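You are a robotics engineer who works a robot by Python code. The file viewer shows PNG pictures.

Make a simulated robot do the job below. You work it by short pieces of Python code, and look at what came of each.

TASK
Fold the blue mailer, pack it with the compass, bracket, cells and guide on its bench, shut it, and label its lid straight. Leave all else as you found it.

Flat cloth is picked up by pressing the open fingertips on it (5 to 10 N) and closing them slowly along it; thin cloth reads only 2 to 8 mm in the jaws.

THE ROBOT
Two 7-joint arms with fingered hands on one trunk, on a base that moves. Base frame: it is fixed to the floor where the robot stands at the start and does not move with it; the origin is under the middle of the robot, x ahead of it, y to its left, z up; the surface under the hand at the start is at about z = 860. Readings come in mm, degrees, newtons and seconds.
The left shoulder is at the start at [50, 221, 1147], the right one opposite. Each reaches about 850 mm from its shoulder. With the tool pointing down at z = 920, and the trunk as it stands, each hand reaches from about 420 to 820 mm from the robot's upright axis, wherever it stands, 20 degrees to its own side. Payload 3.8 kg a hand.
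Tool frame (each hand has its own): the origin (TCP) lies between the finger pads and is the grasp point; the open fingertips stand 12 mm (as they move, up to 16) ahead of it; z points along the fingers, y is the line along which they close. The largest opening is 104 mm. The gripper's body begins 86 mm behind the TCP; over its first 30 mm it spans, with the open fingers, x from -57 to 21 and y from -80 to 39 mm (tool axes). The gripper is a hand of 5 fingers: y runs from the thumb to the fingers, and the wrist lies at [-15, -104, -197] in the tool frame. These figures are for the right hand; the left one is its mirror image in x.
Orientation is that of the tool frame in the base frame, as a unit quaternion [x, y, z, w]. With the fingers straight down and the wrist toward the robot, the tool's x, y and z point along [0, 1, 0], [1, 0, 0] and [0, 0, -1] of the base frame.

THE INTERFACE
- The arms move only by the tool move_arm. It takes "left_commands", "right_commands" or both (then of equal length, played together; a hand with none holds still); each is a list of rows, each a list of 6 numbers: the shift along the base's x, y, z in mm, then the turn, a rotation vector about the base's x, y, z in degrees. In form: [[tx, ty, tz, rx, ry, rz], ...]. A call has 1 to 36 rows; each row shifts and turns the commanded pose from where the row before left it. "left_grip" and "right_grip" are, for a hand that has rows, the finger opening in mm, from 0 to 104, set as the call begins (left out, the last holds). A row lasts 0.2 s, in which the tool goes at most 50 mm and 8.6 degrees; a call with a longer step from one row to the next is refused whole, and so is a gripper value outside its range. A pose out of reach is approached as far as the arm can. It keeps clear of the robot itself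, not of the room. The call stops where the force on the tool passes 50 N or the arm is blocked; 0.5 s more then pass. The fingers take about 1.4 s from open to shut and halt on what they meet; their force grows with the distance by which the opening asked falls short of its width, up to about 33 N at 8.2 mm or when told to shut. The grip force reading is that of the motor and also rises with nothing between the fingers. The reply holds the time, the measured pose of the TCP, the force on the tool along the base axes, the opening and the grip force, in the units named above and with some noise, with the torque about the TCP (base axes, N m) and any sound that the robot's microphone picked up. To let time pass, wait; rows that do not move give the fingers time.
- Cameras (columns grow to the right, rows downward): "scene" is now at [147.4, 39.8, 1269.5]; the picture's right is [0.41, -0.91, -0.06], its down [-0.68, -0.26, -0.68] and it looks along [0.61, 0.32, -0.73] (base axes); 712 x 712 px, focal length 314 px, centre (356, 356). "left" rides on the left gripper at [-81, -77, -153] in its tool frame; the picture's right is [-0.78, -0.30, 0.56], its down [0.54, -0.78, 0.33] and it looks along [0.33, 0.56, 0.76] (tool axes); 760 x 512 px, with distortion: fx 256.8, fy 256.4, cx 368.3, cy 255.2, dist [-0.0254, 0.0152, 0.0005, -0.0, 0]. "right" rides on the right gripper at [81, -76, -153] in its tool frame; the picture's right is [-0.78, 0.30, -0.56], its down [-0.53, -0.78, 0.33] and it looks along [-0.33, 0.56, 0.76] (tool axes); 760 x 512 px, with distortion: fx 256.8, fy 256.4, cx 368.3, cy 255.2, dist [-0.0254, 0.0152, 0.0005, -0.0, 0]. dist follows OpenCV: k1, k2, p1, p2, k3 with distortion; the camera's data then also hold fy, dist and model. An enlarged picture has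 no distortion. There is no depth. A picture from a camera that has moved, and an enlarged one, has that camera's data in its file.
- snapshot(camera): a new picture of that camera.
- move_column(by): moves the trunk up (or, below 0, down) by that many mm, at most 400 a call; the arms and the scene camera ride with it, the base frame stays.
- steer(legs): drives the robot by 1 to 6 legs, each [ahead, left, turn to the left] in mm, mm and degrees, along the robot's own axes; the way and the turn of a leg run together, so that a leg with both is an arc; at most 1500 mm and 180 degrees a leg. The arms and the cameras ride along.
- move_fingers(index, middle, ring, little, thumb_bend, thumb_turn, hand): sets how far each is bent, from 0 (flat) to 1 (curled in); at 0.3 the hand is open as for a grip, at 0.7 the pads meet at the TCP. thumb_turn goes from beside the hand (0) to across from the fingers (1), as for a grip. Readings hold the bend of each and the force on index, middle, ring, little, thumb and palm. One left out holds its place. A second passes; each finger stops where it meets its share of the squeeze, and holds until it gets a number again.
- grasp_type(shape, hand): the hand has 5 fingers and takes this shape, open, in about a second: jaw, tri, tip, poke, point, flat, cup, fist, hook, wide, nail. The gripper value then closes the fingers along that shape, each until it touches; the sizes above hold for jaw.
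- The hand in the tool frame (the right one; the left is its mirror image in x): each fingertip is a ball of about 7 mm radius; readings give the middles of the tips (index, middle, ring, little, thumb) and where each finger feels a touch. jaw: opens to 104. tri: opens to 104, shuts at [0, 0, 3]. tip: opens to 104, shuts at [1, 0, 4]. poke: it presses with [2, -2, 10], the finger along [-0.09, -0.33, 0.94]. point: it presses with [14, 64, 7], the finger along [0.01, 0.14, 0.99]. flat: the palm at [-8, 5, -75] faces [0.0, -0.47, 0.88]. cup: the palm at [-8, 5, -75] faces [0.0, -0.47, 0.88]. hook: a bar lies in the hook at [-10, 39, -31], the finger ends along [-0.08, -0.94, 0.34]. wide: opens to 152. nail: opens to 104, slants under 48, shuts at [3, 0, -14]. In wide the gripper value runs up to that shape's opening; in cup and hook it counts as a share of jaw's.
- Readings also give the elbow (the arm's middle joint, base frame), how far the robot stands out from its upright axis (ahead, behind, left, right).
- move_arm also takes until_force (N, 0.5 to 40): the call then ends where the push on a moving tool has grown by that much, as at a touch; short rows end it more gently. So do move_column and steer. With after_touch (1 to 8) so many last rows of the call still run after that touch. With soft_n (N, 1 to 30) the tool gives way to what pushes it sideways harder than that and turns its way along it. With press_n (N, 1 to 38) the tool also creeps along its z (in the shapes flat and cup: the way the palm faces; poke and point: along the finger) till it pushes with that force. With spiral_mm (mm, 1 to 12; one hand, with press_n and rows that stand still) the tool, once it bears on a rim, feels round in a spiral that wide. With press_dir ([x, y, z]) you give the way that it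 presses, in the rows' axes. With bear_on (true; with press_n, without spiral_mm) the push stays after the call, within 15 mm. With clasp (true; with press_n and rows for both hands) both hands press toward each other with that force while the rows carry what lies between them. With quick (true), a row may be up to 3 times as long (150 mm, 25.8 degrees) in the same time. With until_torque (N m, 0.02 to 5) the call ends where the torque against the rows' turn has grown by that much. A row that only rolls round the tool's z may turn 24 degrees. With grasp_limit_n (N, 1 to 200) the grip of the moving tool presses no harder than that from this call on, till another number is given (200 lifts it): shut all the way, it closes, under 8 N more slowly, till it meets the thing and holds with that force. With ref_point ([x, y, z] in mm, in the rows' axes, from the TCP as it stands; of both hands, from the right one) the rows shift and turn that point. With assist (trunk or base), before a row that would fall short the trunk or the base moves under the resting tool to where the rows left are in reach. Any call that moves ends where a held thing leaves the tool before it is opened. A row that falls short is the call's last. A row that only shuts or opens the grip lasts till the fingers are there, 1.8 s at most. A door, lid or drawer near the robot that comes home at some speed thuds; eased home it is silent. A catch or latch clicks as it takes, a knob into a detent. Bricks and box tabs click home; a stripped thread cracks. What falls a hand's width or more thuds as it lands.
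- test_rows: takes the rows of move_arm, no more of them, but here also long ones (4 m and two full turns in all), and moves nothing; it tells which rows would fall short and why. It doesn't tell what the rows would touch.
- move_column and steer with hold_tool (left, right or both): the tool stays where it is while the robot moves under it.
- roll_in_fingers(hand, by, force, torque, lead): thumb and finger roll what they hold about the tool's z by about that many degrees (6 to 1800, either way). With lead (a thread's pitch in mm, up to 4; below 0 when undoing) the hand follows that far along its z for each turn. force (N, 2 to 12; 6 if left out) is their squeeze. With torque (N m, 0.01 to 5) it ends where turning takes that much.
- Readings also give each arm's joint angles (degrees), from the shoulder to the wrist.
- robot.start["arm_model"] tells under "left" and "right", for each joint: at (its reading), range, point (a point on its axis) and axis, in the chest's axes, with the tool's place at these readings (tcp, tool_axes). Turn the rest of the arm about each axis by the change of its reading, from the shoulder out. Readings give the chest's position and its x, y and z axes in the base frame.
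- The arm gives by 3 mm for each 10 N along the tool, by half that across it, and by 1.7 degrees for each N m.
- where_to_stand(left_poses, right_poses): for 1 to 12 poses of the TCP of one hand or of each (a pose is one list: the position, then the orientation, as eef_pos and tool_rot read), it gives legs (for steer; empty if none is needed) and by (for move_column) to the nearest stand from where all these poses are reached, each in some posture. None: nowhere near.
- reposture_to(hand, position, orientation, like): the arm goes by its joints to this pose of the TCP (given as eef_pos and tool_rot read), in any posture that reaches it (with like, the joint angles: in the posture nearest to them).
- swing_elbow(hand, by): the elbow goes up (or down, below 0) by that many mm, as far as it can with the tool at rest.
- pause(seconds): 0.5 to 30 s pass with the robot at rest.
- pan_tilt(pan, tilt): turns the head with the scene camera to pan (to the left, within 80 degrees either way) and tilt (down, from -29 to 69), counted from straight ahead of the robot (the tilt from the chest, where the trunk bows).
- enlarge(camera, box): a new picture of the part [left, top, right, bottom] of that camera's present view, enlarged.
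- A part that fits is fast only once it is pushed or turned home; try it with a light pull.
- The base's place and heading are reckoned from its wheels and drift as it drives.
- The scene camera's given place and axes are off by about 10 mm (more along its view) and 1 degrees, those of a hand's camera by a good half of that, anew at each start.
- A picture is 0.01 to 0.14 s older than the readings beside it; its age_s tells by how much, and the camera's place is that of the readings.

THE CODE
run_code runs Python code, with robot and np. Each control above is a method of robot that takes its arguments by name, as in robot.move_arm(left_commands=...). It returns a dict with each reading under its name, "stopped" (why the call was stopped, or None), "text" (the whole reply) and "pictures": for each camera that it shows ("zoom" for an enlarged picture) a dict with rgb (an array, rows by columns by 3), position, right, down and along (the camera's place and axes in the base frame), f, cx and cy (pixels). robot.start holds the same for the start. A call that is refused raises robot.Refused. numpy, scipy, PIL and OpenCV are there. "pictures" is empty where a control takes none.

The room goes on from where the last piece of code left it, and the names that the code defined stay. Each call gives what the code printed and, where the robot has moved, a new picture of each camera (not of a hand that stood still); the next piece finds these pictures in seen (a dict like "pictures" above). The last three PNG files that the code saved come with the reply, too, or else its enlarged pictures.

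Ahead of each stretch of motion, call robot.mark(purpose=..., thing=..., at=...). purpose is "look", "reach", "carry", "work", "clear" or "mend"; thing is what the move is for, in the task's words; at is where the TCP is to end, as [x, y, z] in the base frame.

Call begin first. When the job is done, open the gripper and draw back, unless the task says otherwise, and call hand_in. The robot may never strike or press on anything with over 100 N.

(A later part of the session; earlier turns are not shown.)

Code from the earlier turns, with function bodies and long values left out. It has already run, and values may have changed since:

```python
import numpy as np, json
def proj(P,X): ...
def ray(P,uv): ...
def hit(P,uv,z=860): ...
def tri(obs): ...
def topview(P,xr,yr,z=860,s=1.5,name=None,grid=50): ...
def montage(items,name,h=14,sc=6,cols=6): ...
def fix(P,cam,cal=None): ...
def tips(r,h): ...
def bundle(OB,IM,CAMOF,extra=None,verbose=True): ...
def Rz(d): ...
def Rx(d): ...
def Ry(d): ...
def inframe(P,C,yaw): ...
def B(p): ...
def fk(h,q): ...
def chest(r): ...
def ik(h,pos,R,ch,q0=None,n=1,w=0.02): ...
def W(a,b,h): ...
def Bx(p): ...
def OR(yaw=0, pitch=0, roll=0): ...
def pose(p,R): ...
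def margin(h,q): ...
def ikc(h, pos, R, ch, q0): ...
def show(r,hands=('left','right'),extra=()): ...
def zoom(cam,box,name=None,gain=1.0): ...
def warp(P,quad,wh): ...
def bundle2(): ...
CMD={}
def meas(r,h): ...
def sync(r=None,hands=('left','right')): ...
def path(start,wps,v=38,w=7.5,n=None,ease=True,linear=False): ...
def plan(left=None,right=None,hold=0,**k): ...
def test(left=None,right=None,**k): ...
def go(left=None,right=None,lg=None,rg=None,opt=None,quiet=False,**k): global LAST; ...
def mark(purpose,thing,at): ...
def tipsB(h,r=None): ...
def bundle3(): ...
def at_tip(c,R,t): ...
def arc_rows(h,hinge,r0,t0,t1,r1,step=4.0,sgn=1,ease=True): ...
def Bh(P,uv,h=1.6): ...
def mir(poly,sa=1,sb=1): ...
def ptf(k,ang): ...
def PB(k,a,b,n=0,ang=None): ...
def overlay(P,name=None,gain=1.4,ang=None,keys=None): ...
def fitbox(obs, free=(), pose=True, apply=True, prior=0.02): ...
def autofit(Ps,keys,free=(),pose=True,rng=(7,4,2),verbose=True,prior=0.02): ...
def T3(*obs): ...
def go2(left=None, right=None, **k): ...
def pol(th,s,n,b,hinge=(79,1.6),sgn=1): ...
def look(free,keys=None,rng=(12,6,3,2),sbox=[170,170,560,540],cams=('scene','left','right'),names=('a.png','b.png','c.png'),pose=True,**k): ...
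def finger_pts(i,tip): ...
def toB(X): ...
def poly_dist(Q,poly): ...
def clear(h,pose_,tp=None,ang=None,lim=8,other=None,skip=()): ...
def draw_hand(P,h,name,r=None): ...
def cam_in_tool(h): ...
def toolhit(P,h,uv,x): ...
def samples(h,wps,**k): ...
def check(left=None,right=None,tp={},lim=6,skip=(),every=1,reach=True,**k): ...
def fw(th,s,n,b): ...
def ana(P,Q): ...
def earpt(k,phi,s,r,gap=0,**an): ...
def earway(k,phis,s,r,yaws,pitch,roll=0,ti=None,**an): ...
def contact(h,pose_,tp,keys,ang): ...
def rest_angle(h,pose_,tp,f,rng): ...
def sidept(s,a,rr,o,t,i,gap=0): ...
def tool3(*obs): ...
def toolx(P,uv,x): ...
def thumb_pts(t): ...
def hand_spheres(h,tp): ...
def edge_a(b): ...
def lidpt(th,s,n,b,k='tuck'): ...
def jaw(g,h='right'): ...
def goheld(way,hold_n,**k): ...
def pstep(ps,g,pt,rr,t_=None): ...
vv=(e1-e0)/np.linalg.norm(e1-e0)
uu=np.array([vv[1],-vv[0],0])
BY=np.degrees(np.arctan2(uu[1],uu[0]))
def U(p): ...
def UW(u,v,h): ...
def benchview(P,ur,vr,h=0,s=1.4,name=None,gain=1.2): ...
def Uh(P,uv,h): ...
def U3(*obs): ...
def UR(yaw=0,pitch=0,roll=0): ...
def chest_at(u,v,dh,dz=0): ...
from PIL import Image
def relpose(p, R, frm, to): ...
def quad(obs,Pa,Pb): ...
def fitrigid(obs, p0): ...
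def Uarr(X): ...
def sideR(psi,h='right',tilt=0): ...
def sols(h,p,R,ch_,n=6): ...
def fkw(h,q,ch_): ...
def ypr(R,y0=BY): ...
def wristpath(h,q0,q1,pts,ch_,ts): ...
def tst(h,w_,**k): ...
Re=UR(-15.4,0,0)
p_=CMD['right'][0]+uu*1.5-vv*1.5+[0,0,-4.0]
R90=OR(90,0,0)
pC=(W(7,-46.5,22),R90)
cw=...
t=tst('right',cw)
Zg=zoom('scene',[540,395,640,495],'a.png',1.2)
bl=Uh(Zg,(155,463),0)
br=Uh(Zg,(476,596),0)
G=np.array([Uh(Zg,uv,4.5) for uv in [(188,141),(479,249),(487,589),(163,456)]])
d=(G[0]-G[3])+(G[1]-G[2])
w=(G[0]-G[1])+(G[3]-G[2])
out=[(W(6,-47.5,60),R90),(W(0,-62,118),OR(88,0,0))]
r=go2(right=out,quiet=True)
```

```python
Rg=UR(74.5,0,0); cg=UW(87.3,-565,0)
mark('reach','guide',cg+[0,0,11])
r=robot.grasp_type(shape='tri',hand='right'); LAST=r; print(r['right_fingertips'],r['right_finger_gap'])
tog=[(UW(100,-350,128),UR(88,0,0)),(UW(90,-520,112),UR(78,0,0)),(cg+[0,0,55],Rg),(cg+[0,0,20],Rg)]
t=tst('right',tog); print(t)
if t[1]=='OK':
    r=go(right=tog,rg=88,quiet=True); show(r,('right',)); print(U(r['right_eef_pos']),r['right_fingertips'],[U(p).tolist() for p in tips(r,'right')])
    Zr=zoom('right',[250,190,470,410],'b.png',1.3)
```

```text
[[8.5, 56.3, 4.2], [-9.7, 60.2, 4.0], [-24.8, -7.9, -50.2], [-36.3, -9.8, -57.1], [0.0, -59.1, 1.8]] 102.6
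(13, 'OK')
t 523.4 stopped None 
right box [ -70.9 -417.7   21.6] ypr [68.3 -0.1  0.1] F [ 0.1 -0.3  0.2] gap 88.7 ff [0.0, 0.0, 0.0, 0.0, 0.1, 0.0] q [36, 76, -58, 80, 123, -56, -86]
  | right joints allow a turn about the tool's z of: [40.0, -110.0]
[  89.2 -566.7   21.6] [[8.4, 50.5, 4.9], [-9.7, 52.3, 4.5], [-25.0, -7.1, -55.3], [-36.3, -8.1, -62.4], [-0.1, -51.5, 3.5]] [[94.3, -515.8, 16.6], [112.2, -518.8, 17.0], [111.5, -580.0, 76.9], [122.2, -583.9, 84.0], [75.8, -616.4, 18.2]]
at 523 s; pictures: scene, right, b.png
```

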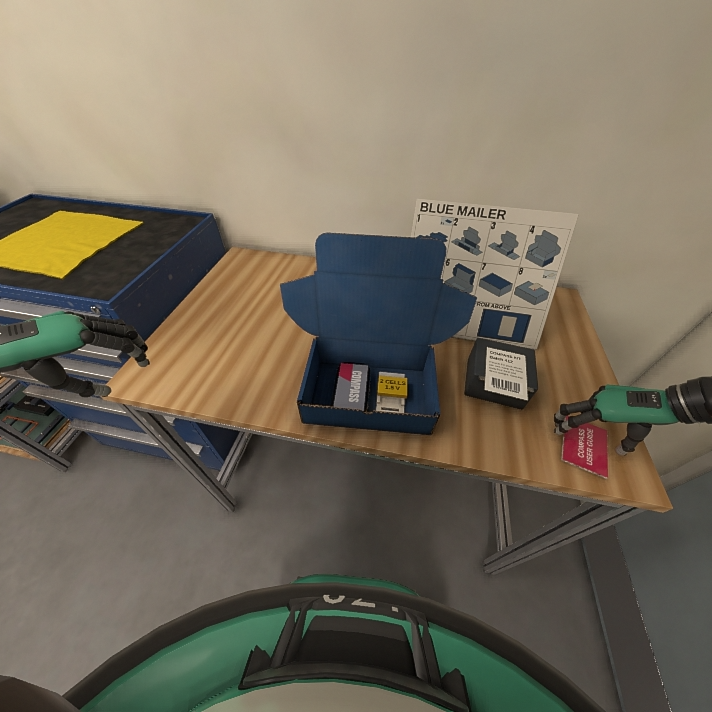

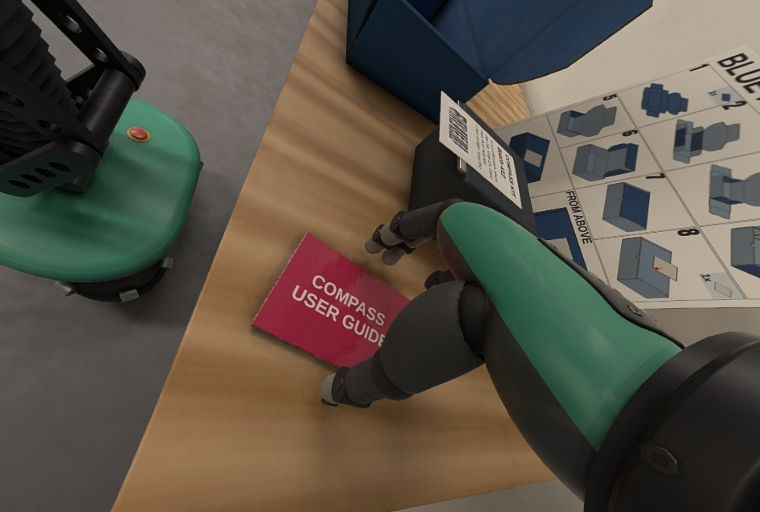

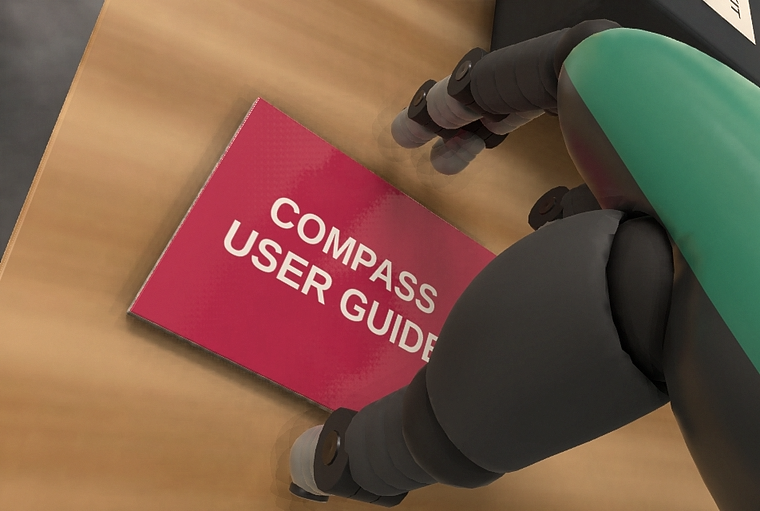

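```python
print([Uh(Zr,uv,4).tolist() for uv in [(260,97),(131,313)]])
r=go(right=[(cg-uu*1+vv*1+[0,0,8],Rg)],v=4,ease=False,opt=dict(until_force=2.5),quiet=True); show(r,('right',)); print(U(r['right_eef_pos']))
r=robot.move_arm(right_commands=[[0]*6]*6,right_grip=62,grasp_limit_n=8,press_n=3); LAST=r; sync(r,('right',)); show(r,('right',))
print(U(r['right_eef_pos']),r['right_fingertips'],[U(p).tolist() for p in tips(r,'right')])
Zr=zoom('right',[250,190,470,410],'b.png',1.3)
```

```text
[[45.3, -513.5, 4.0], [25.4, -585.6, 4.0]]
t 525.0 stopped stopped in row 4 (right hand): the force on the tool changed by as much as was asked; the commanded pose now lies on the row's line, as far along as the tool got 
right box [ -72.5 -416.1   11.8] ypr [68.2  0.2 -0.2] F [-0.3 -0.7  2.5] gap 89.3 ff [0.1, 2.1, 0.0, 0.1, 0.1, 0.0] q [35, 75, -58, 79, 123, -56, -88]
  | right joints allow a turn about the tool's z of: [40.0, -110.0]
  | stopped in row 4 (right hand): the force on the tool changed by as much as was asked; the commanded pose now lies on the row's line, as far along as the tool got
[  87.3 -565.2   11.8]
t 527.2 stopped None 
right box [ -72.3 -416.2   12.1] ypr [68.2 -0.1 -0. ] F [ 0.2 -0.4  3.1] gap 68.7 ff [1.6, 2.6, 0.0, 0.0, 3.9, 0.1] q [35, 75, -58, 79, 123, -56, -87]
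  | right joints allow a turn about the tool's z of: [40.0, -110.0]
[  87.6 -565.4   12.1] [[9.4, 40.5, 3.8], [-8.9, 41.4, 4.8], [-24.9, -6.0, -60.9], [-35.9, -6.8, -66.5], [-0.1, -41.9, 3.1]] [[89.2, -523.8, 8.2], [107.1, -527.8, 7.2], [110.0, -577.6, 73.0], [120.4, -581.3, 78.6], [76.6, -605.8, 9.1]]
at 527 s; pictures: scene, right, b.png
```

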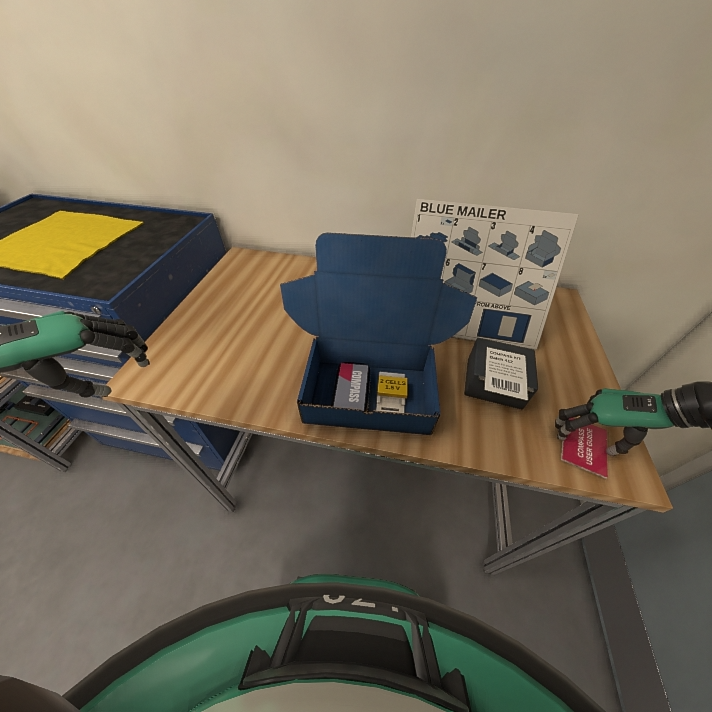

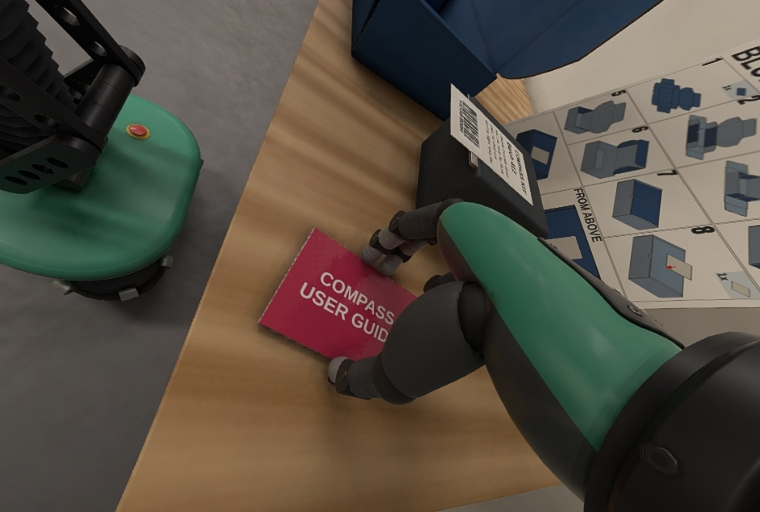

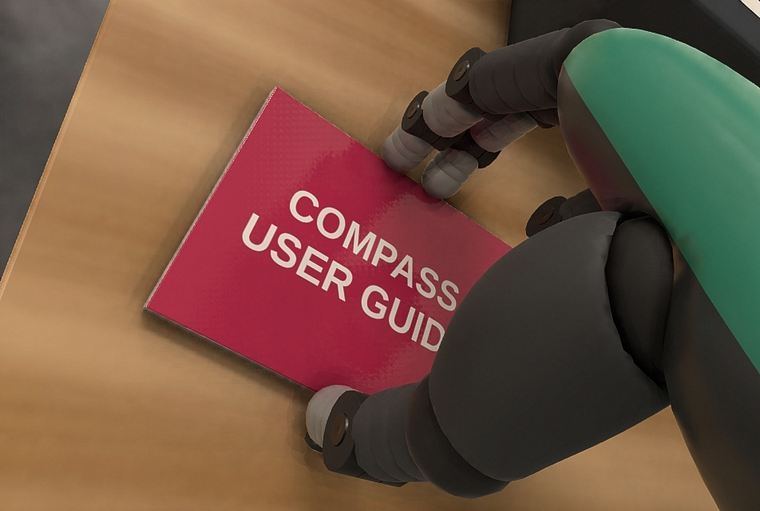

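```python
Rg2=UR(74.5,1.6,-1.0)
r=go(right=[(CMD['right'][0]+[0,0,-1.0],Rg2)],rg=79,n=1,hold=2,opt=dict(press_n=8),quiet=True); show(r,('right',)); print(U(r['right_eef_pos']),[U(p).tolist() for p in tips(r,'right')])
```

```text
t 528.4 stopped None 
right box [ -72.5 -416.5   12. ] ypr [68.3  1.5 -1.2] F [0.3 1.5 3.8] gap 79.3 ff [0.1, 0.0, 0.0, 0.1, 3.9, 0.0] q [34, 76, -58, 80, 125, -54, -90]
  | right joints allow a turn about the tool's z of: [40.0, -110.0]
[  87.4 -565.6   12. ] [[90.8, -518.8, 9.4], [108.8, -523.5, 8.5], [108.2, -579.1, 73.2], [118.5, -582.9, 79.0], [75.2, -611.3, 8.1]]
at 528 s; pictures: scene, right
```

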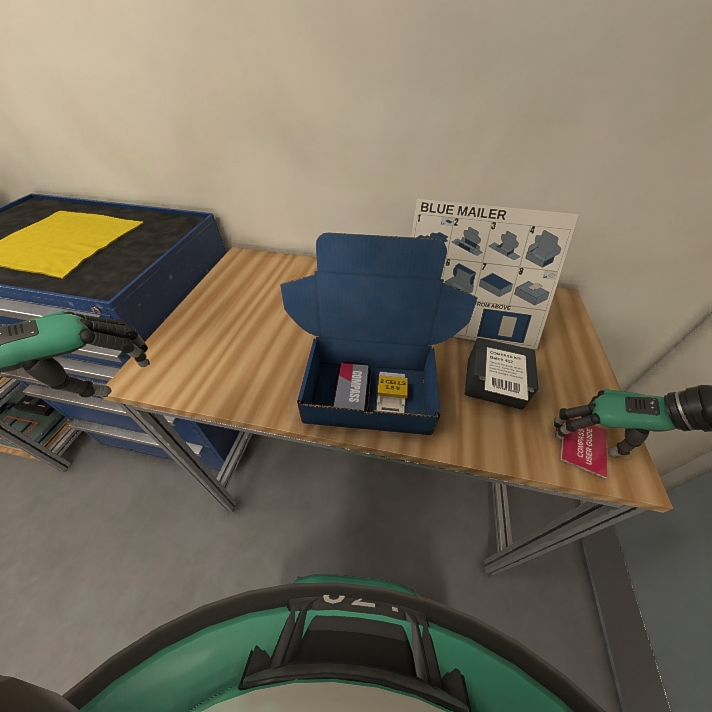

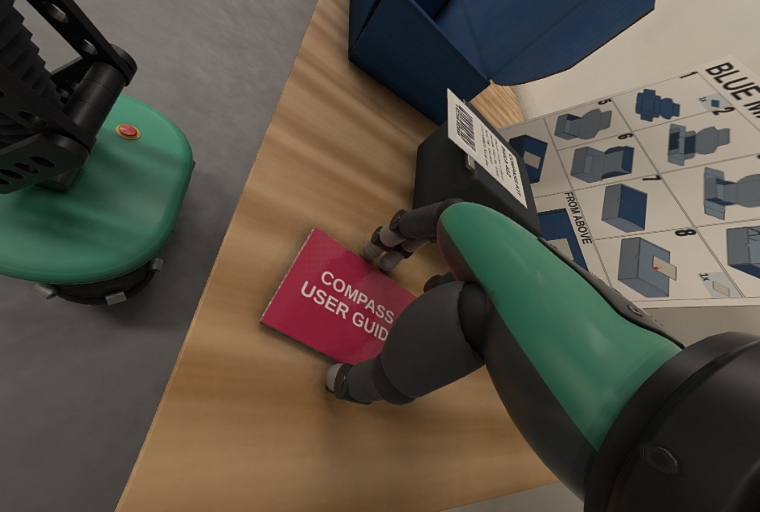

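```python
Rg2=UR(74.5,0.2,-3.2)
r=go(right=[(CMD['right'][0]+[0,0,-2.0],Rg2)],n=1,hold=4,opt=dict(press_n=8),quiet=True); show(r,('right',)); print(U(r['right_eef_pos']),[U(p).tolist() for p in tips(r,'right')])
ff=r['right_finger forces']
if min(ff[0],ff[1],ff[4])>0.4 or max(U(p)[2] for p in tips(r,'right')[:2])<7.6:
    r=robot.move_arm(right_commands=[[0]*6]*6,right_grip=58,grasp_limit_n=9,press_n=8); LAST=r; sync(r,('right',)); show(r,('right',))
    print(U(r['right_eef_pos']),r['right_fingertips'],[U(p).tolist() for p in tips(r,'right')])
Zr=zoom('right',[280,220,440,410],'b.png',1.3)
```

```text
t 529.9 stopped None 
right box [ -72.6 -416.7   10.5] ypr [67.7  0.4 -3.2] F [-1.2 -0.7  7.8] gap 73.4 ff [6.4, 0.2, 0.0, 0.0, 2.0, 0.1] q [33, 77, -58, 82, 124, -51, -89]
  | right joints allow a turn about the tool's z of: [30.0, -120.0]
[  87.4 -565.8   10.5] [[91.0, -521.4, 6.0], [108.1, -526.4, 7.4], [106.4, -578.5, 73.3], [116.3, -581.6, 78.8], [74.8, -610.5, 7.2]]
t 531.5 stopped None 
right box [ -72.8 -416.3   10.8] ypr [67.7  0.4 -3.3] F [-0.1  0.6  8.3] gap 67.4 ff [3.2, 2.5, 0.0, 0.1, 6.5, 0.1] q [33, 77, -58, 82, 124, -51, -89]
  | right joints allow a turn about the tool's z of: [30.0, -120.0]
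[  87.1 -565.5   10.8] [[8.2, 41.2, 3.5], [-8.4, 39.3, 4.5], [-25.2, -6.0, -61.6], [-35.7, -6.5, -67.3], [-0.2, -43.6, 2.6]] [[90.7, -523.6, 7.2], [106.1, -530.0, 7.1], [106.1, -577.6, 73.7], [115.7, -580.9, 80.0], [75.5, -607.5, 7.9]]
at 532 s; pictures: scene, right, b.png
```

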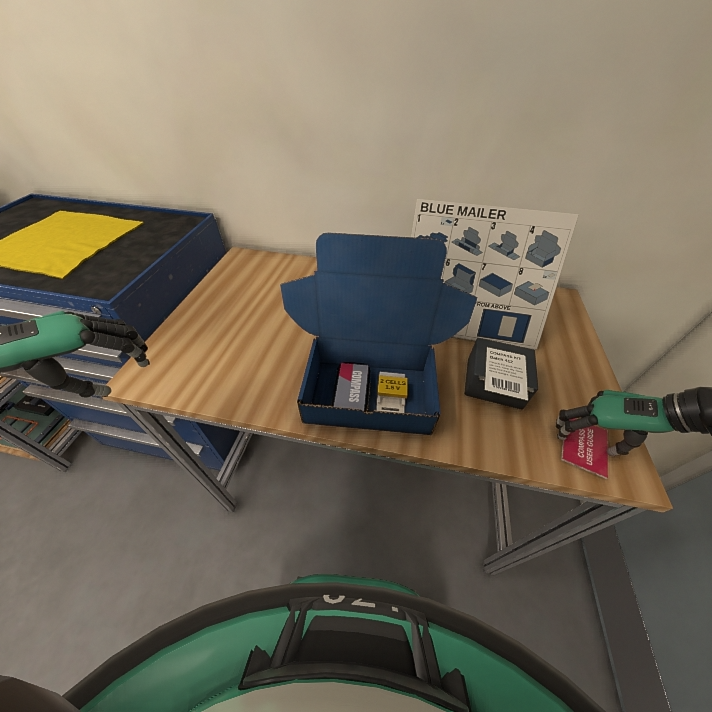

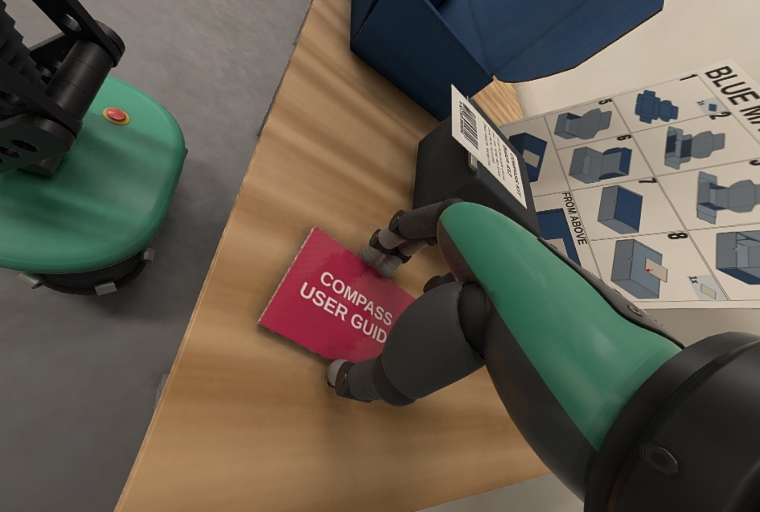

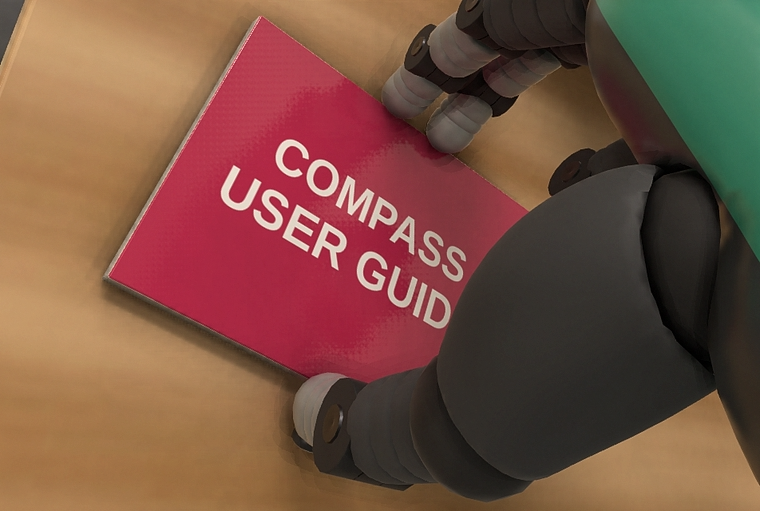

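```python
Rg3=CMD['right'][1]; pg0=CMD['right'][0].copy()
mark('carry','guide',W(5,25,38))
r=go(right=[(pg0+[0,0,30],Rg3)],n=5,quiet=True); show(r,('right',)); print(r['right_fingertips'],r['right_grasp_force'])
Zr2=zoom('right',[280,220,440,410],'b.png',1.3)
Zg2=zoom('scene',[540,385,650,495],'a.png',1.2)
```

```text
t 532.8 stopped stopped in row 5 (right hand): the held thing left the tool; the commanded pose is now the measured one 
right box [ -74.5 -415.9   23. ] ypr [67.7  0.4 -3. ] F [-0.8  0.6  0. ] gap 56.9 ff [0.0, 0.0, 0.0, 0.0, 0.0, 0.1] q [33, 79, -57, 84, 124, -52, -88]
  | right joints allow a turn about the tool's z of: [30.0, -120.0]
  | stopped in row 5 (right hand): the held thing left the tool; the commanded pose is now the measured one
[[9.3, 35.9, 3.7], [-9.2, 36.5, 4.1], [-24.9, -6.8, -56.1], [-37.5, -7.5, -61.6], [-0.2, -37.2, 3.1]] 0.1
at 533 s; pictures: scene, right, b.png, a.png
```

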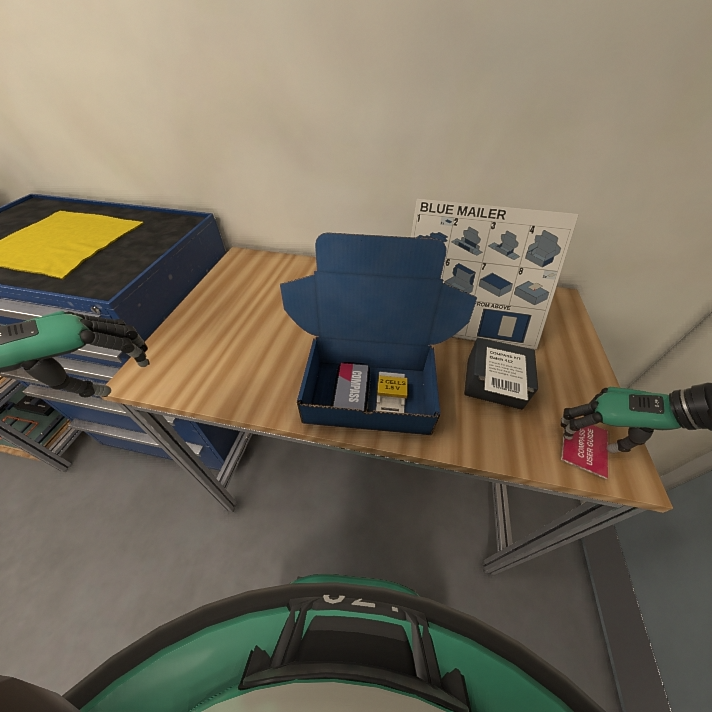

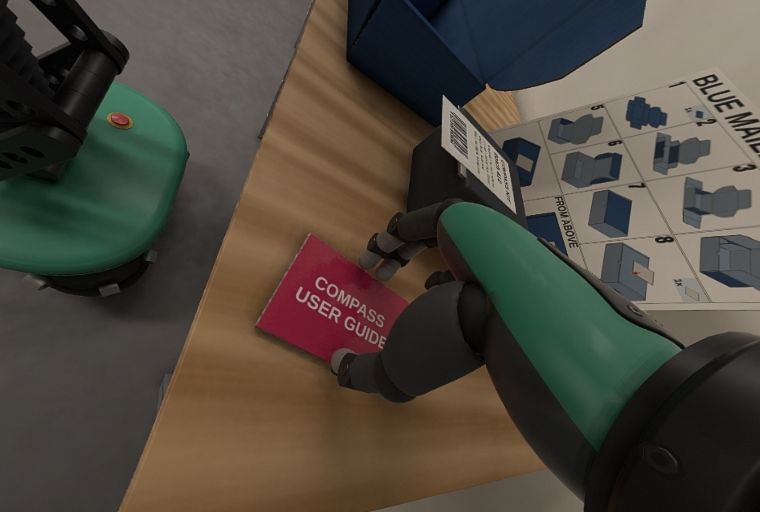

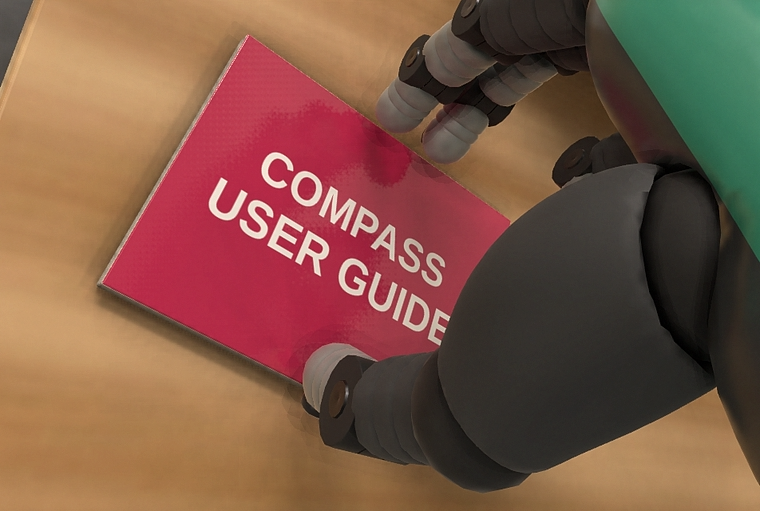

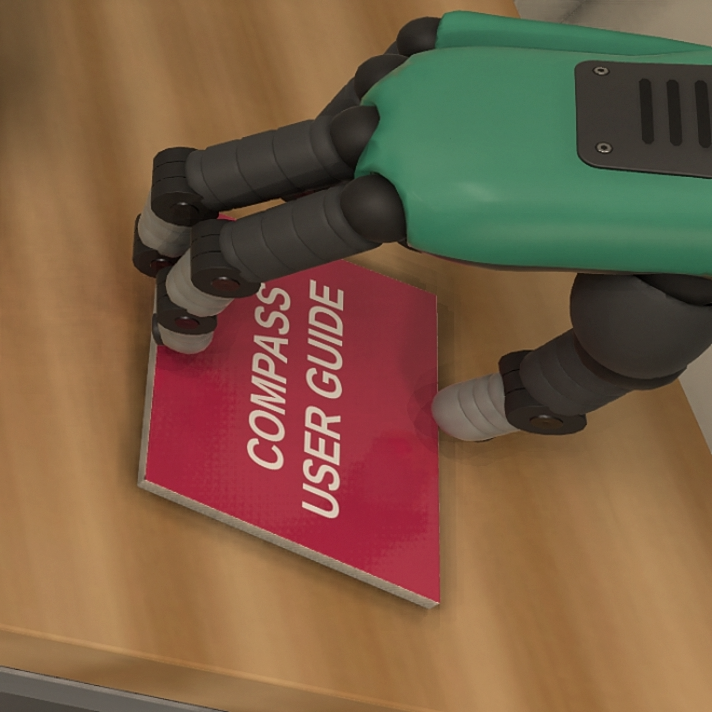

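```python
Zr=zoom('right',[130,130,430,430],'b.png',1.3)
G=np.array([Uh(Zr2,uv,4) for uv in [(248,35),(103,283)]]); print(G)
print([Uh(Zg2,uv,4).tolist() for uv in [(147,478),(439,601),(437,294)]])
Zs=zoom('scene',[500,400,680,580],'a.png',1.2)
im1=benchview(Zs,(-40,160),(-690,-470),h=0,s=3); im2=benchview(Zr,(-40,160),(-690,-470),h=0,s=3)
Image.fromarray(np.hstack([im1,im2])).save('c.png')
```

```text
[[  45.2 -514.7    4. ]
 [  25.  -585.6    4. ]]
[[47.8, -516.2, 4.0], [27.3, -586.5, 4.0], [128.1, -615.9, 4.0]]
at 533 s; pictures: b.png, a.png, c.png
```

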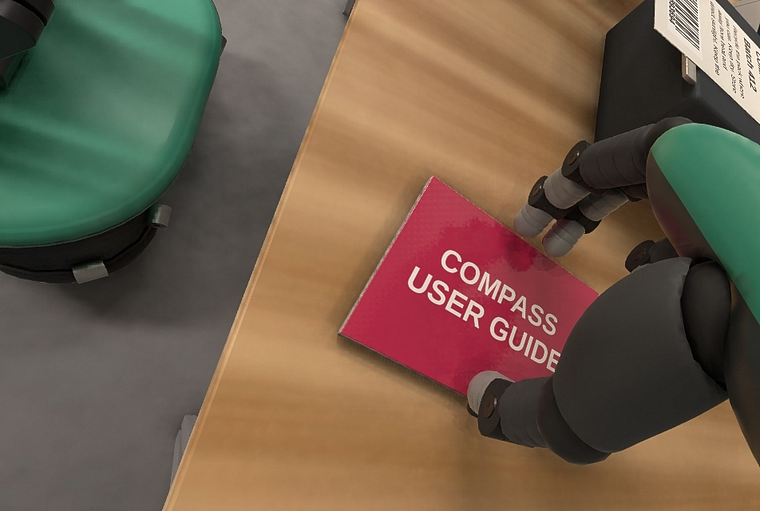

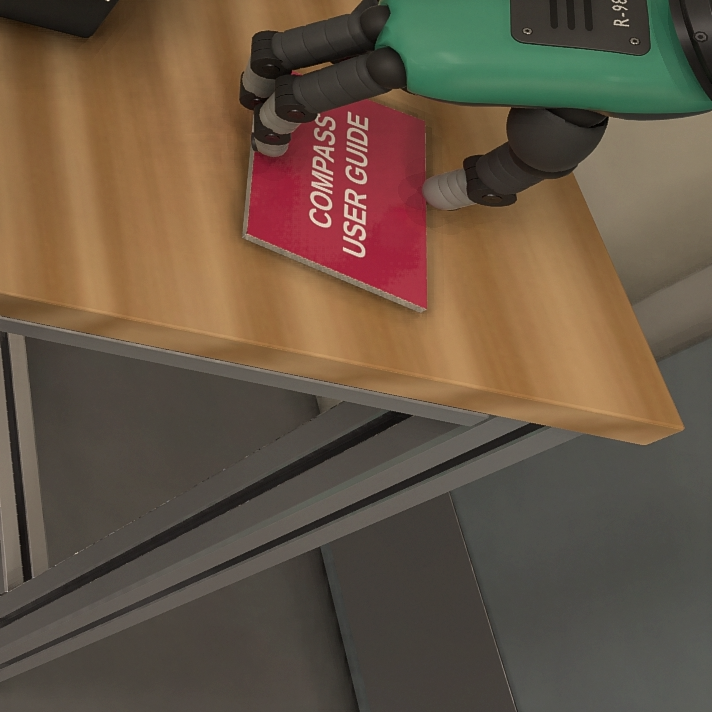

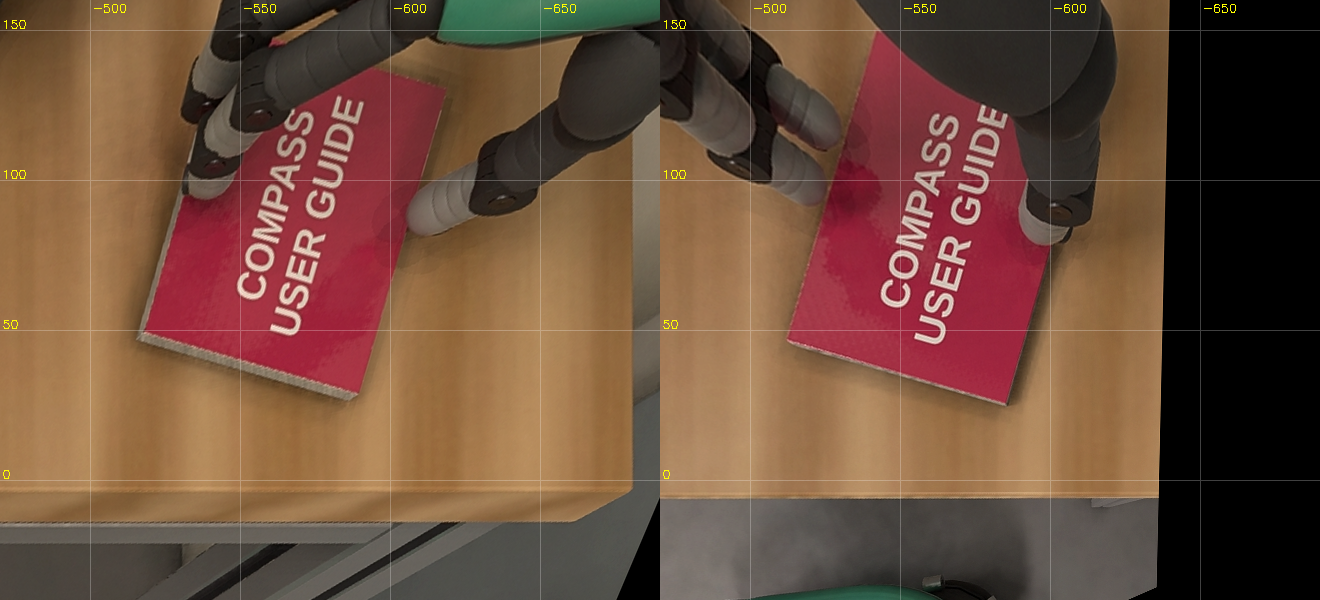

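```python
cg=UW(86.5,-565.2,0); Rs0=UR(74.3,0.6,-1.5); Rs1=UR(90,0.6,-1.5)
ax0=Rz(BY-15.7)@np.array([1,0,0.]); s0=cg+ax0*20; s1=UW(10+20,-562,0)
mark('mend','guide',s1+[0,0,15])
r=go(right=[(s0+[0,0,20],Rs0)],rg=40,n=2,quiet=True)
r=go(right=[(s0+[0,0,12],Rs0)],v=4,ease=False,opt=dict(until_force=2.5),quiet=True); show(r,('right',)); print(U(r['right_eef_pos']))
h_=CMD['right'][0][2]-860
r=go(right=[(s1+[0,0,h_],Rs1)],n=8,opt=dict(press_n=5),quiet=True); show(r,('right',)); print(U(r['right_eef_pos']))
Zr=zoom('right',[130,130,430,430],'b.png',1.3)
Zs=zoom('scene',[500,400,680,580],'a.png',1.2)
im1=benchview(Zs,(-80,120),(-690,-470),h=4,s=3); im2=benchview(Zr,(-80,120),(-690,-470),h=4,s=3)
Image.fromarray(np.hstack([im1,im2])).save('c.png')
```

```text
t 534.9 stopped stopped in row 2 (right hand): the force on the tool changed by as much as was asked; the commanded pose now lies on the row's line, as far along as the tool got 
right box [ -54.  -426.4   17.4] ypr [67.7  0.4 -1.7] F [-0.2  0.2  1.2] gap 41.6 ff [0.0, 0.0, 0.0, 0.0, 0.7, 0.0] q [36, 73, -56, 76, 122, -57, -88]
  | right joints allow a turn about the tool's z of: [40.0, -110.0]
  | stopped in row 2 (right hand): the force on the tool changed by as much as was asked; the commanded pose now lies on the row's line, as far along as the tool got
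[ 106.9 -573.4   17.4]
t 537.0 stopped None 
right box [-128.9 -405.6   14.1] ypr [83.7  0.5 -2. ] F [0.7 0.4 3.1] gap 34.8 ff [0.1, 2.8, 0.0, 0.0, 0.1, 0.1] q [28, 82, -56, 88, 127, -58, -102]
  | right joints allow a turn about the tool's z of: [50.0, -110.0]
[  30.1 -561.2   14.1]
at 537 s; pictures: scene, right, b.png, a.png, c.png
```

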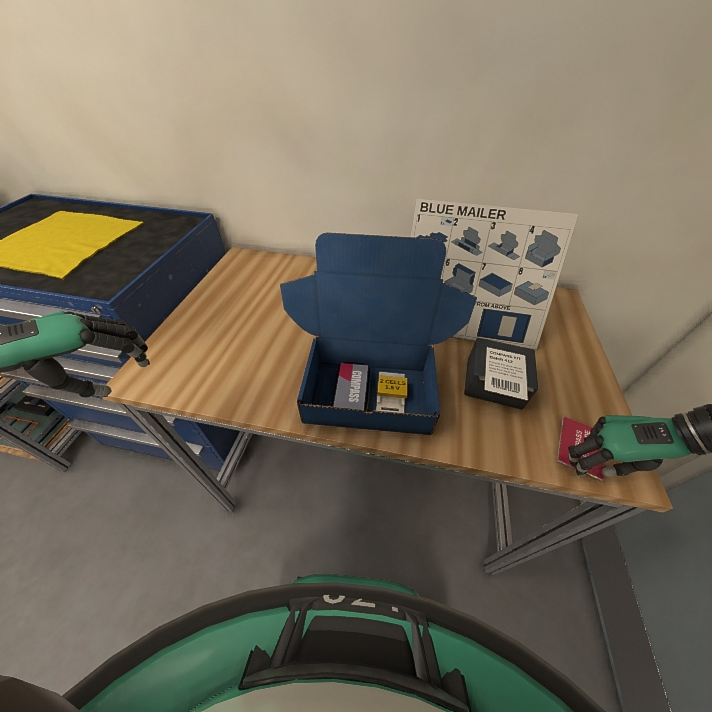

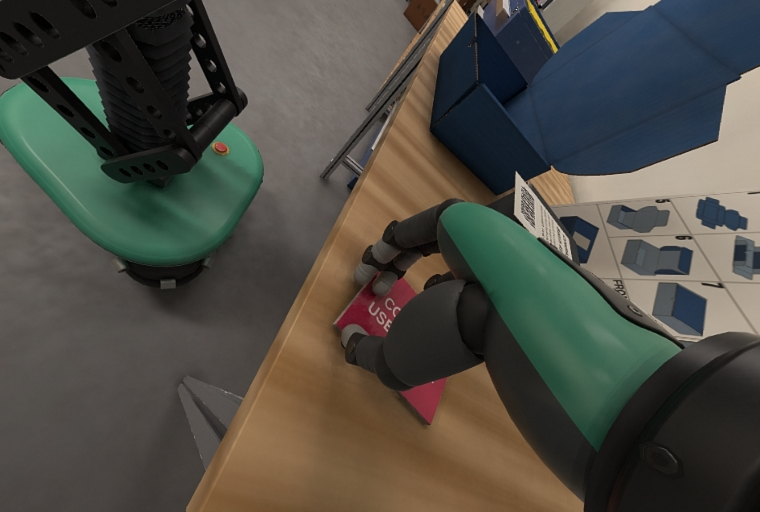

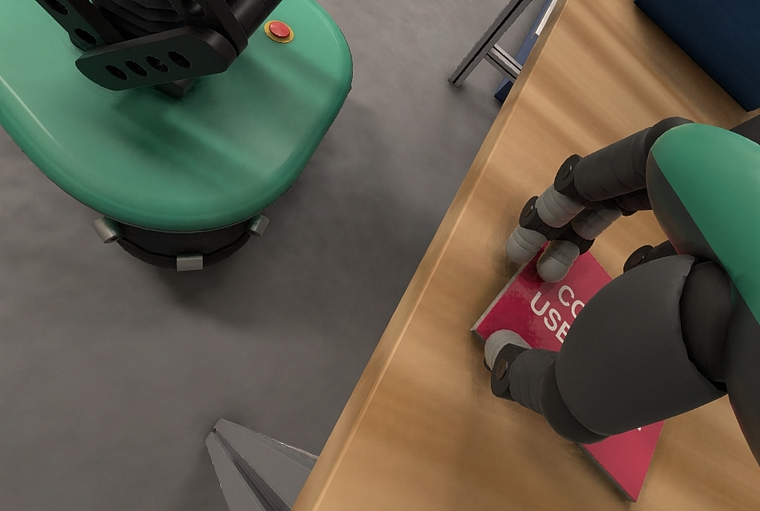

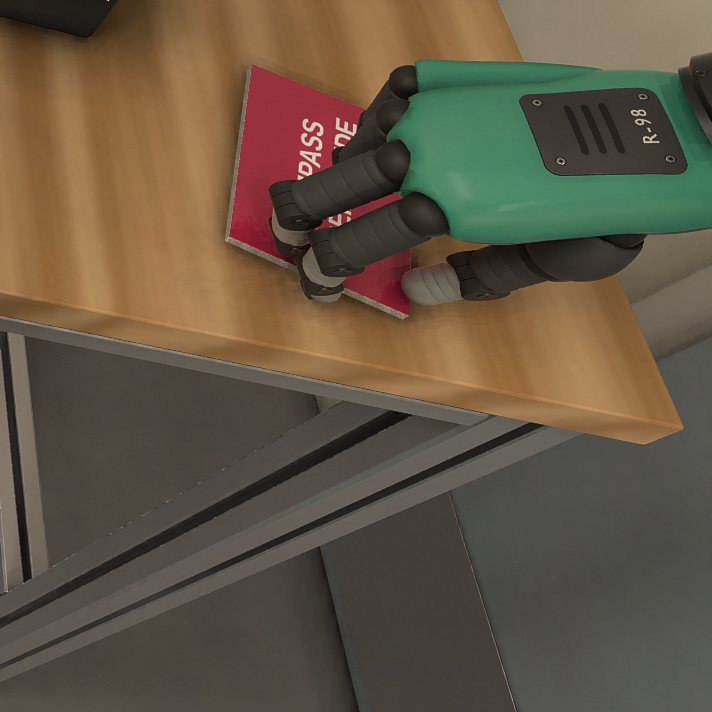

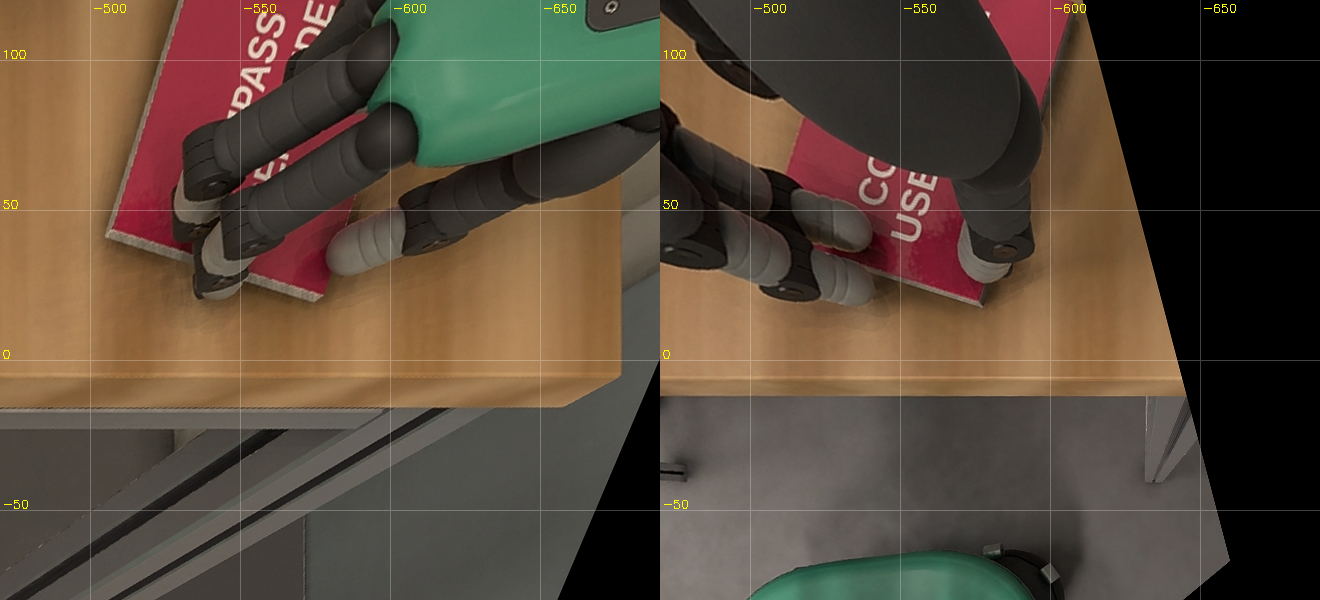

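```python
NLs,NRs,FLs=[Uh(Zs,uv,4) for uv in [(232,236),(409,314),(253,65)]]; NRr,FRr=[Uh(Zr,uv,4) for uv in [(474,326),(636,502)]]
print(NLs,NRs,FLs,NRr,FRr)
yg=np.degrees(np.arctan2((FLs-NLs)[1]+(FRr-NRr)[1],(FLs-NLs)[0]+(FRr-NRr)[0])); cgu=(FLs+NRs+NLs+FRr)/4; print(yg,cgu)
ax0=Rz(BY+yg)@np.array([1,0,0.]); cg=UW(cgu[0]-0.5,cgu[1],0); s0=cg+ax0*24
Rs0=UR(90+yg,0.3,-2); 
p_=CMD['right'][0]
mark('mend','guide',s0+[0,0,11])
r=go(right=[(p_+[0,0,12]+uu*10,UR(87,0.3,-2)),(s0+[0,0,24],Rs0),(s0+[0,0,16],Rs0)],rg=86,n=6,quiet=True); show(r,('right',))
r=go(right=[(s0+[0,0,8],Rs0)],v=4,ease=False,opt=dict(until_force=2.5),quiet=True); show(r,('right',)); print(U(r['right_eef_pos']),[U(p).tolist() for p in tips(r,'right')])
Zr=zoom('right',[250,190,470,410],'b.png',1.3)
```

```text
[  44.4 -508.5    4. ] [  22.6 -578.     4. ] [ 143.5 -539.     4. ] [  18.5 -575.2    4. ] [ 119.5 -607.6    4. ]
-17.450166606584506 [  82.5  -558.27    4.  ]
t 538.7 stopped None 
right box [ -52.2 -415.9   15.6] ypr [66.2  0.5 -1.3] F [-0.1  0.9  0.5] gap 84.5 ff [0.0, 0.1, 0.1, 0.0, 0.0, 0.0] q [33, 73, -54, 77, 120, -56, -86]
  | right joints allow a turn about the tool's z of: [40.0, -110.0]
t 540.0 stopped stopped in row 2 (right hand): the force on the tool changed by as much as was asked; the commanded pose now lies on the row's line, as far along as the tool got 
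right box [ -53.8 -417.6   10.9] ypr [66.2  0.6 -1.4] F [ 0.2 -0.4  1.1] gap 84.5 ff [0.0, 1.1, 0.1, 0.0, 0.2, 0.0] q [33, 72, -54, 77, 120, -56, -86]
  | right joints allow a turn about the tool's z of: [40.0, -110.0]
  | stopped in row 2 (right hand): the force on the tool changed by as much as was asked; the commanded pose now lies on the row's line, as far along as the tool got
[ 106.1 -564.6   10.9] [[112.1, -514.2, 7.0], [129.6, -520.1, 7.8], [126.1, -579.3, 66.6], [135.8, -583.4, 74.8], [90.4, -613.8, 7.6]]
at 540 s; pictures: scene, right, b.png
```

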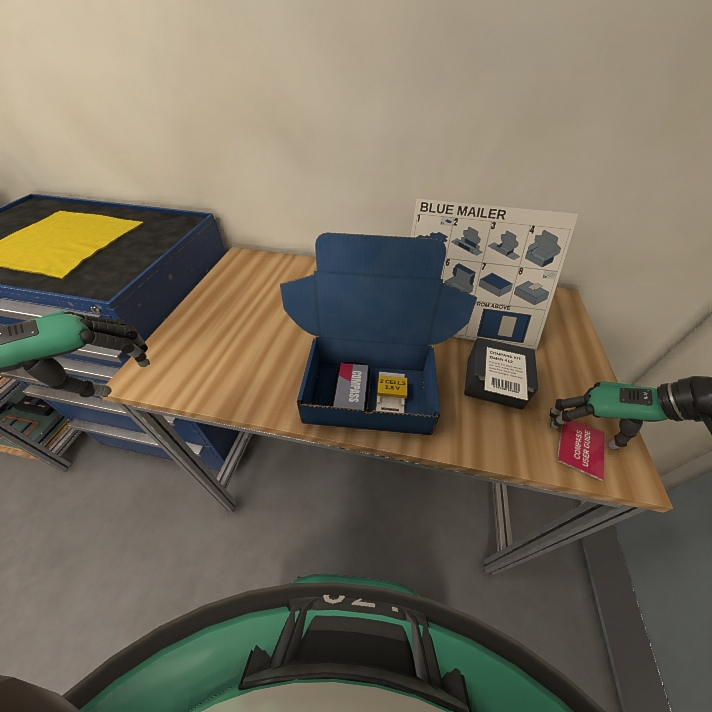

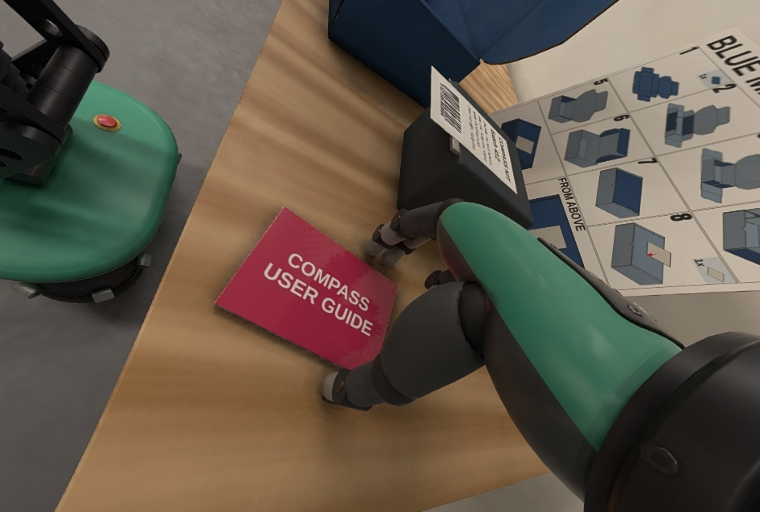

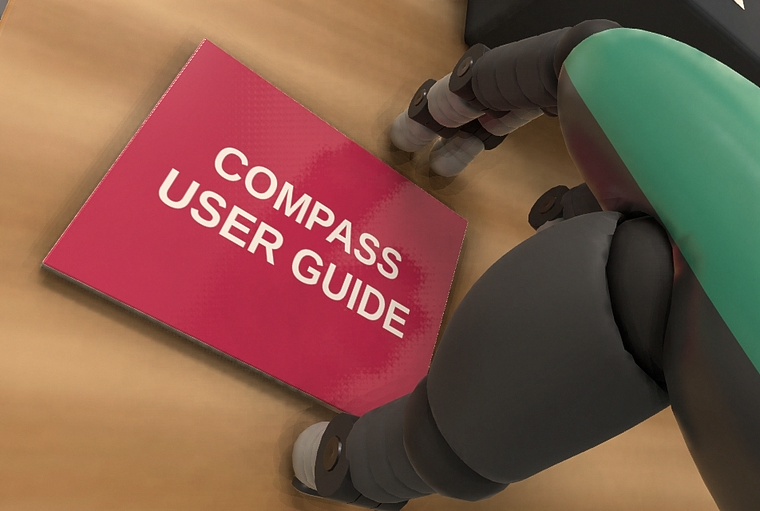

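```python
r=robot.move_arm(right_commands=[[0]*6]*5,right_grip=60,grasp_limit_n=6,press_n=3); LAST=r; sync(r,('right',)); show(r,('right',))
h_=CMD['right'][0][2]-860
Rs1=UR(90,0.5,-1.5)
r=go(right=[(UW(37,-552,h_),Rs1)],n=9,opt=dict(press_n=3),quiet=True); show(r,('right',)); print(U(r['right_eef_pos']),r['right_fingertips'])
Zr=zoom('right',[130,130,430,430],'b.png',1.3)
Zs=zoom('scene',[500,400,680,580],'a.png',1.2)
im1=benchview(Zs,(-80,120),(-670,-450),h=4,s=3); im2=benchview(Zr,(-80,120),(-670,-450),h=4,s=3)
Image.fromarray(np.hstack([im1,im2])).save('c.png')
```

```text
t 541.7 stopped None 
right box [ -53.6 -418.1   12.2] ypr [66.1  0.5 -1.5] F [-0.4 -0.9  5. ] gap 68.0 ff [2.2, 1.7, 0.1, 0.0, 6.0, 0.0] q [33, 72, -54, 77, 120, -56, -86]
  | right joints allow a turn about the tool's z of: [40.0, -110.0]
t 544.0 stopped None 
right box [-120.  -395.9   16.1] ypr [83.   0.4 -1.8] F [ 1.7 -0.2  5.4] gap 57.4 ff [3.7, 0.3, 0.0, 0.0, 2.6, 0.0] q [27, 80, -53, 88, 124, -59, -99]
  | right joints allow a turn about the tool's z of: [50.0, -110.0]
[  37.9 -550.5   16.1] [[7.8, 35.7, 4.1], [-8.4, 36.3, 3.9], [-25.8, -7.5, -58.3], [-36.0, -8.7, -64.6], [-1.0, -37.0, 2.5]]
at 544 s; pictures: scene, right, b.png, a.png, c.png
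```

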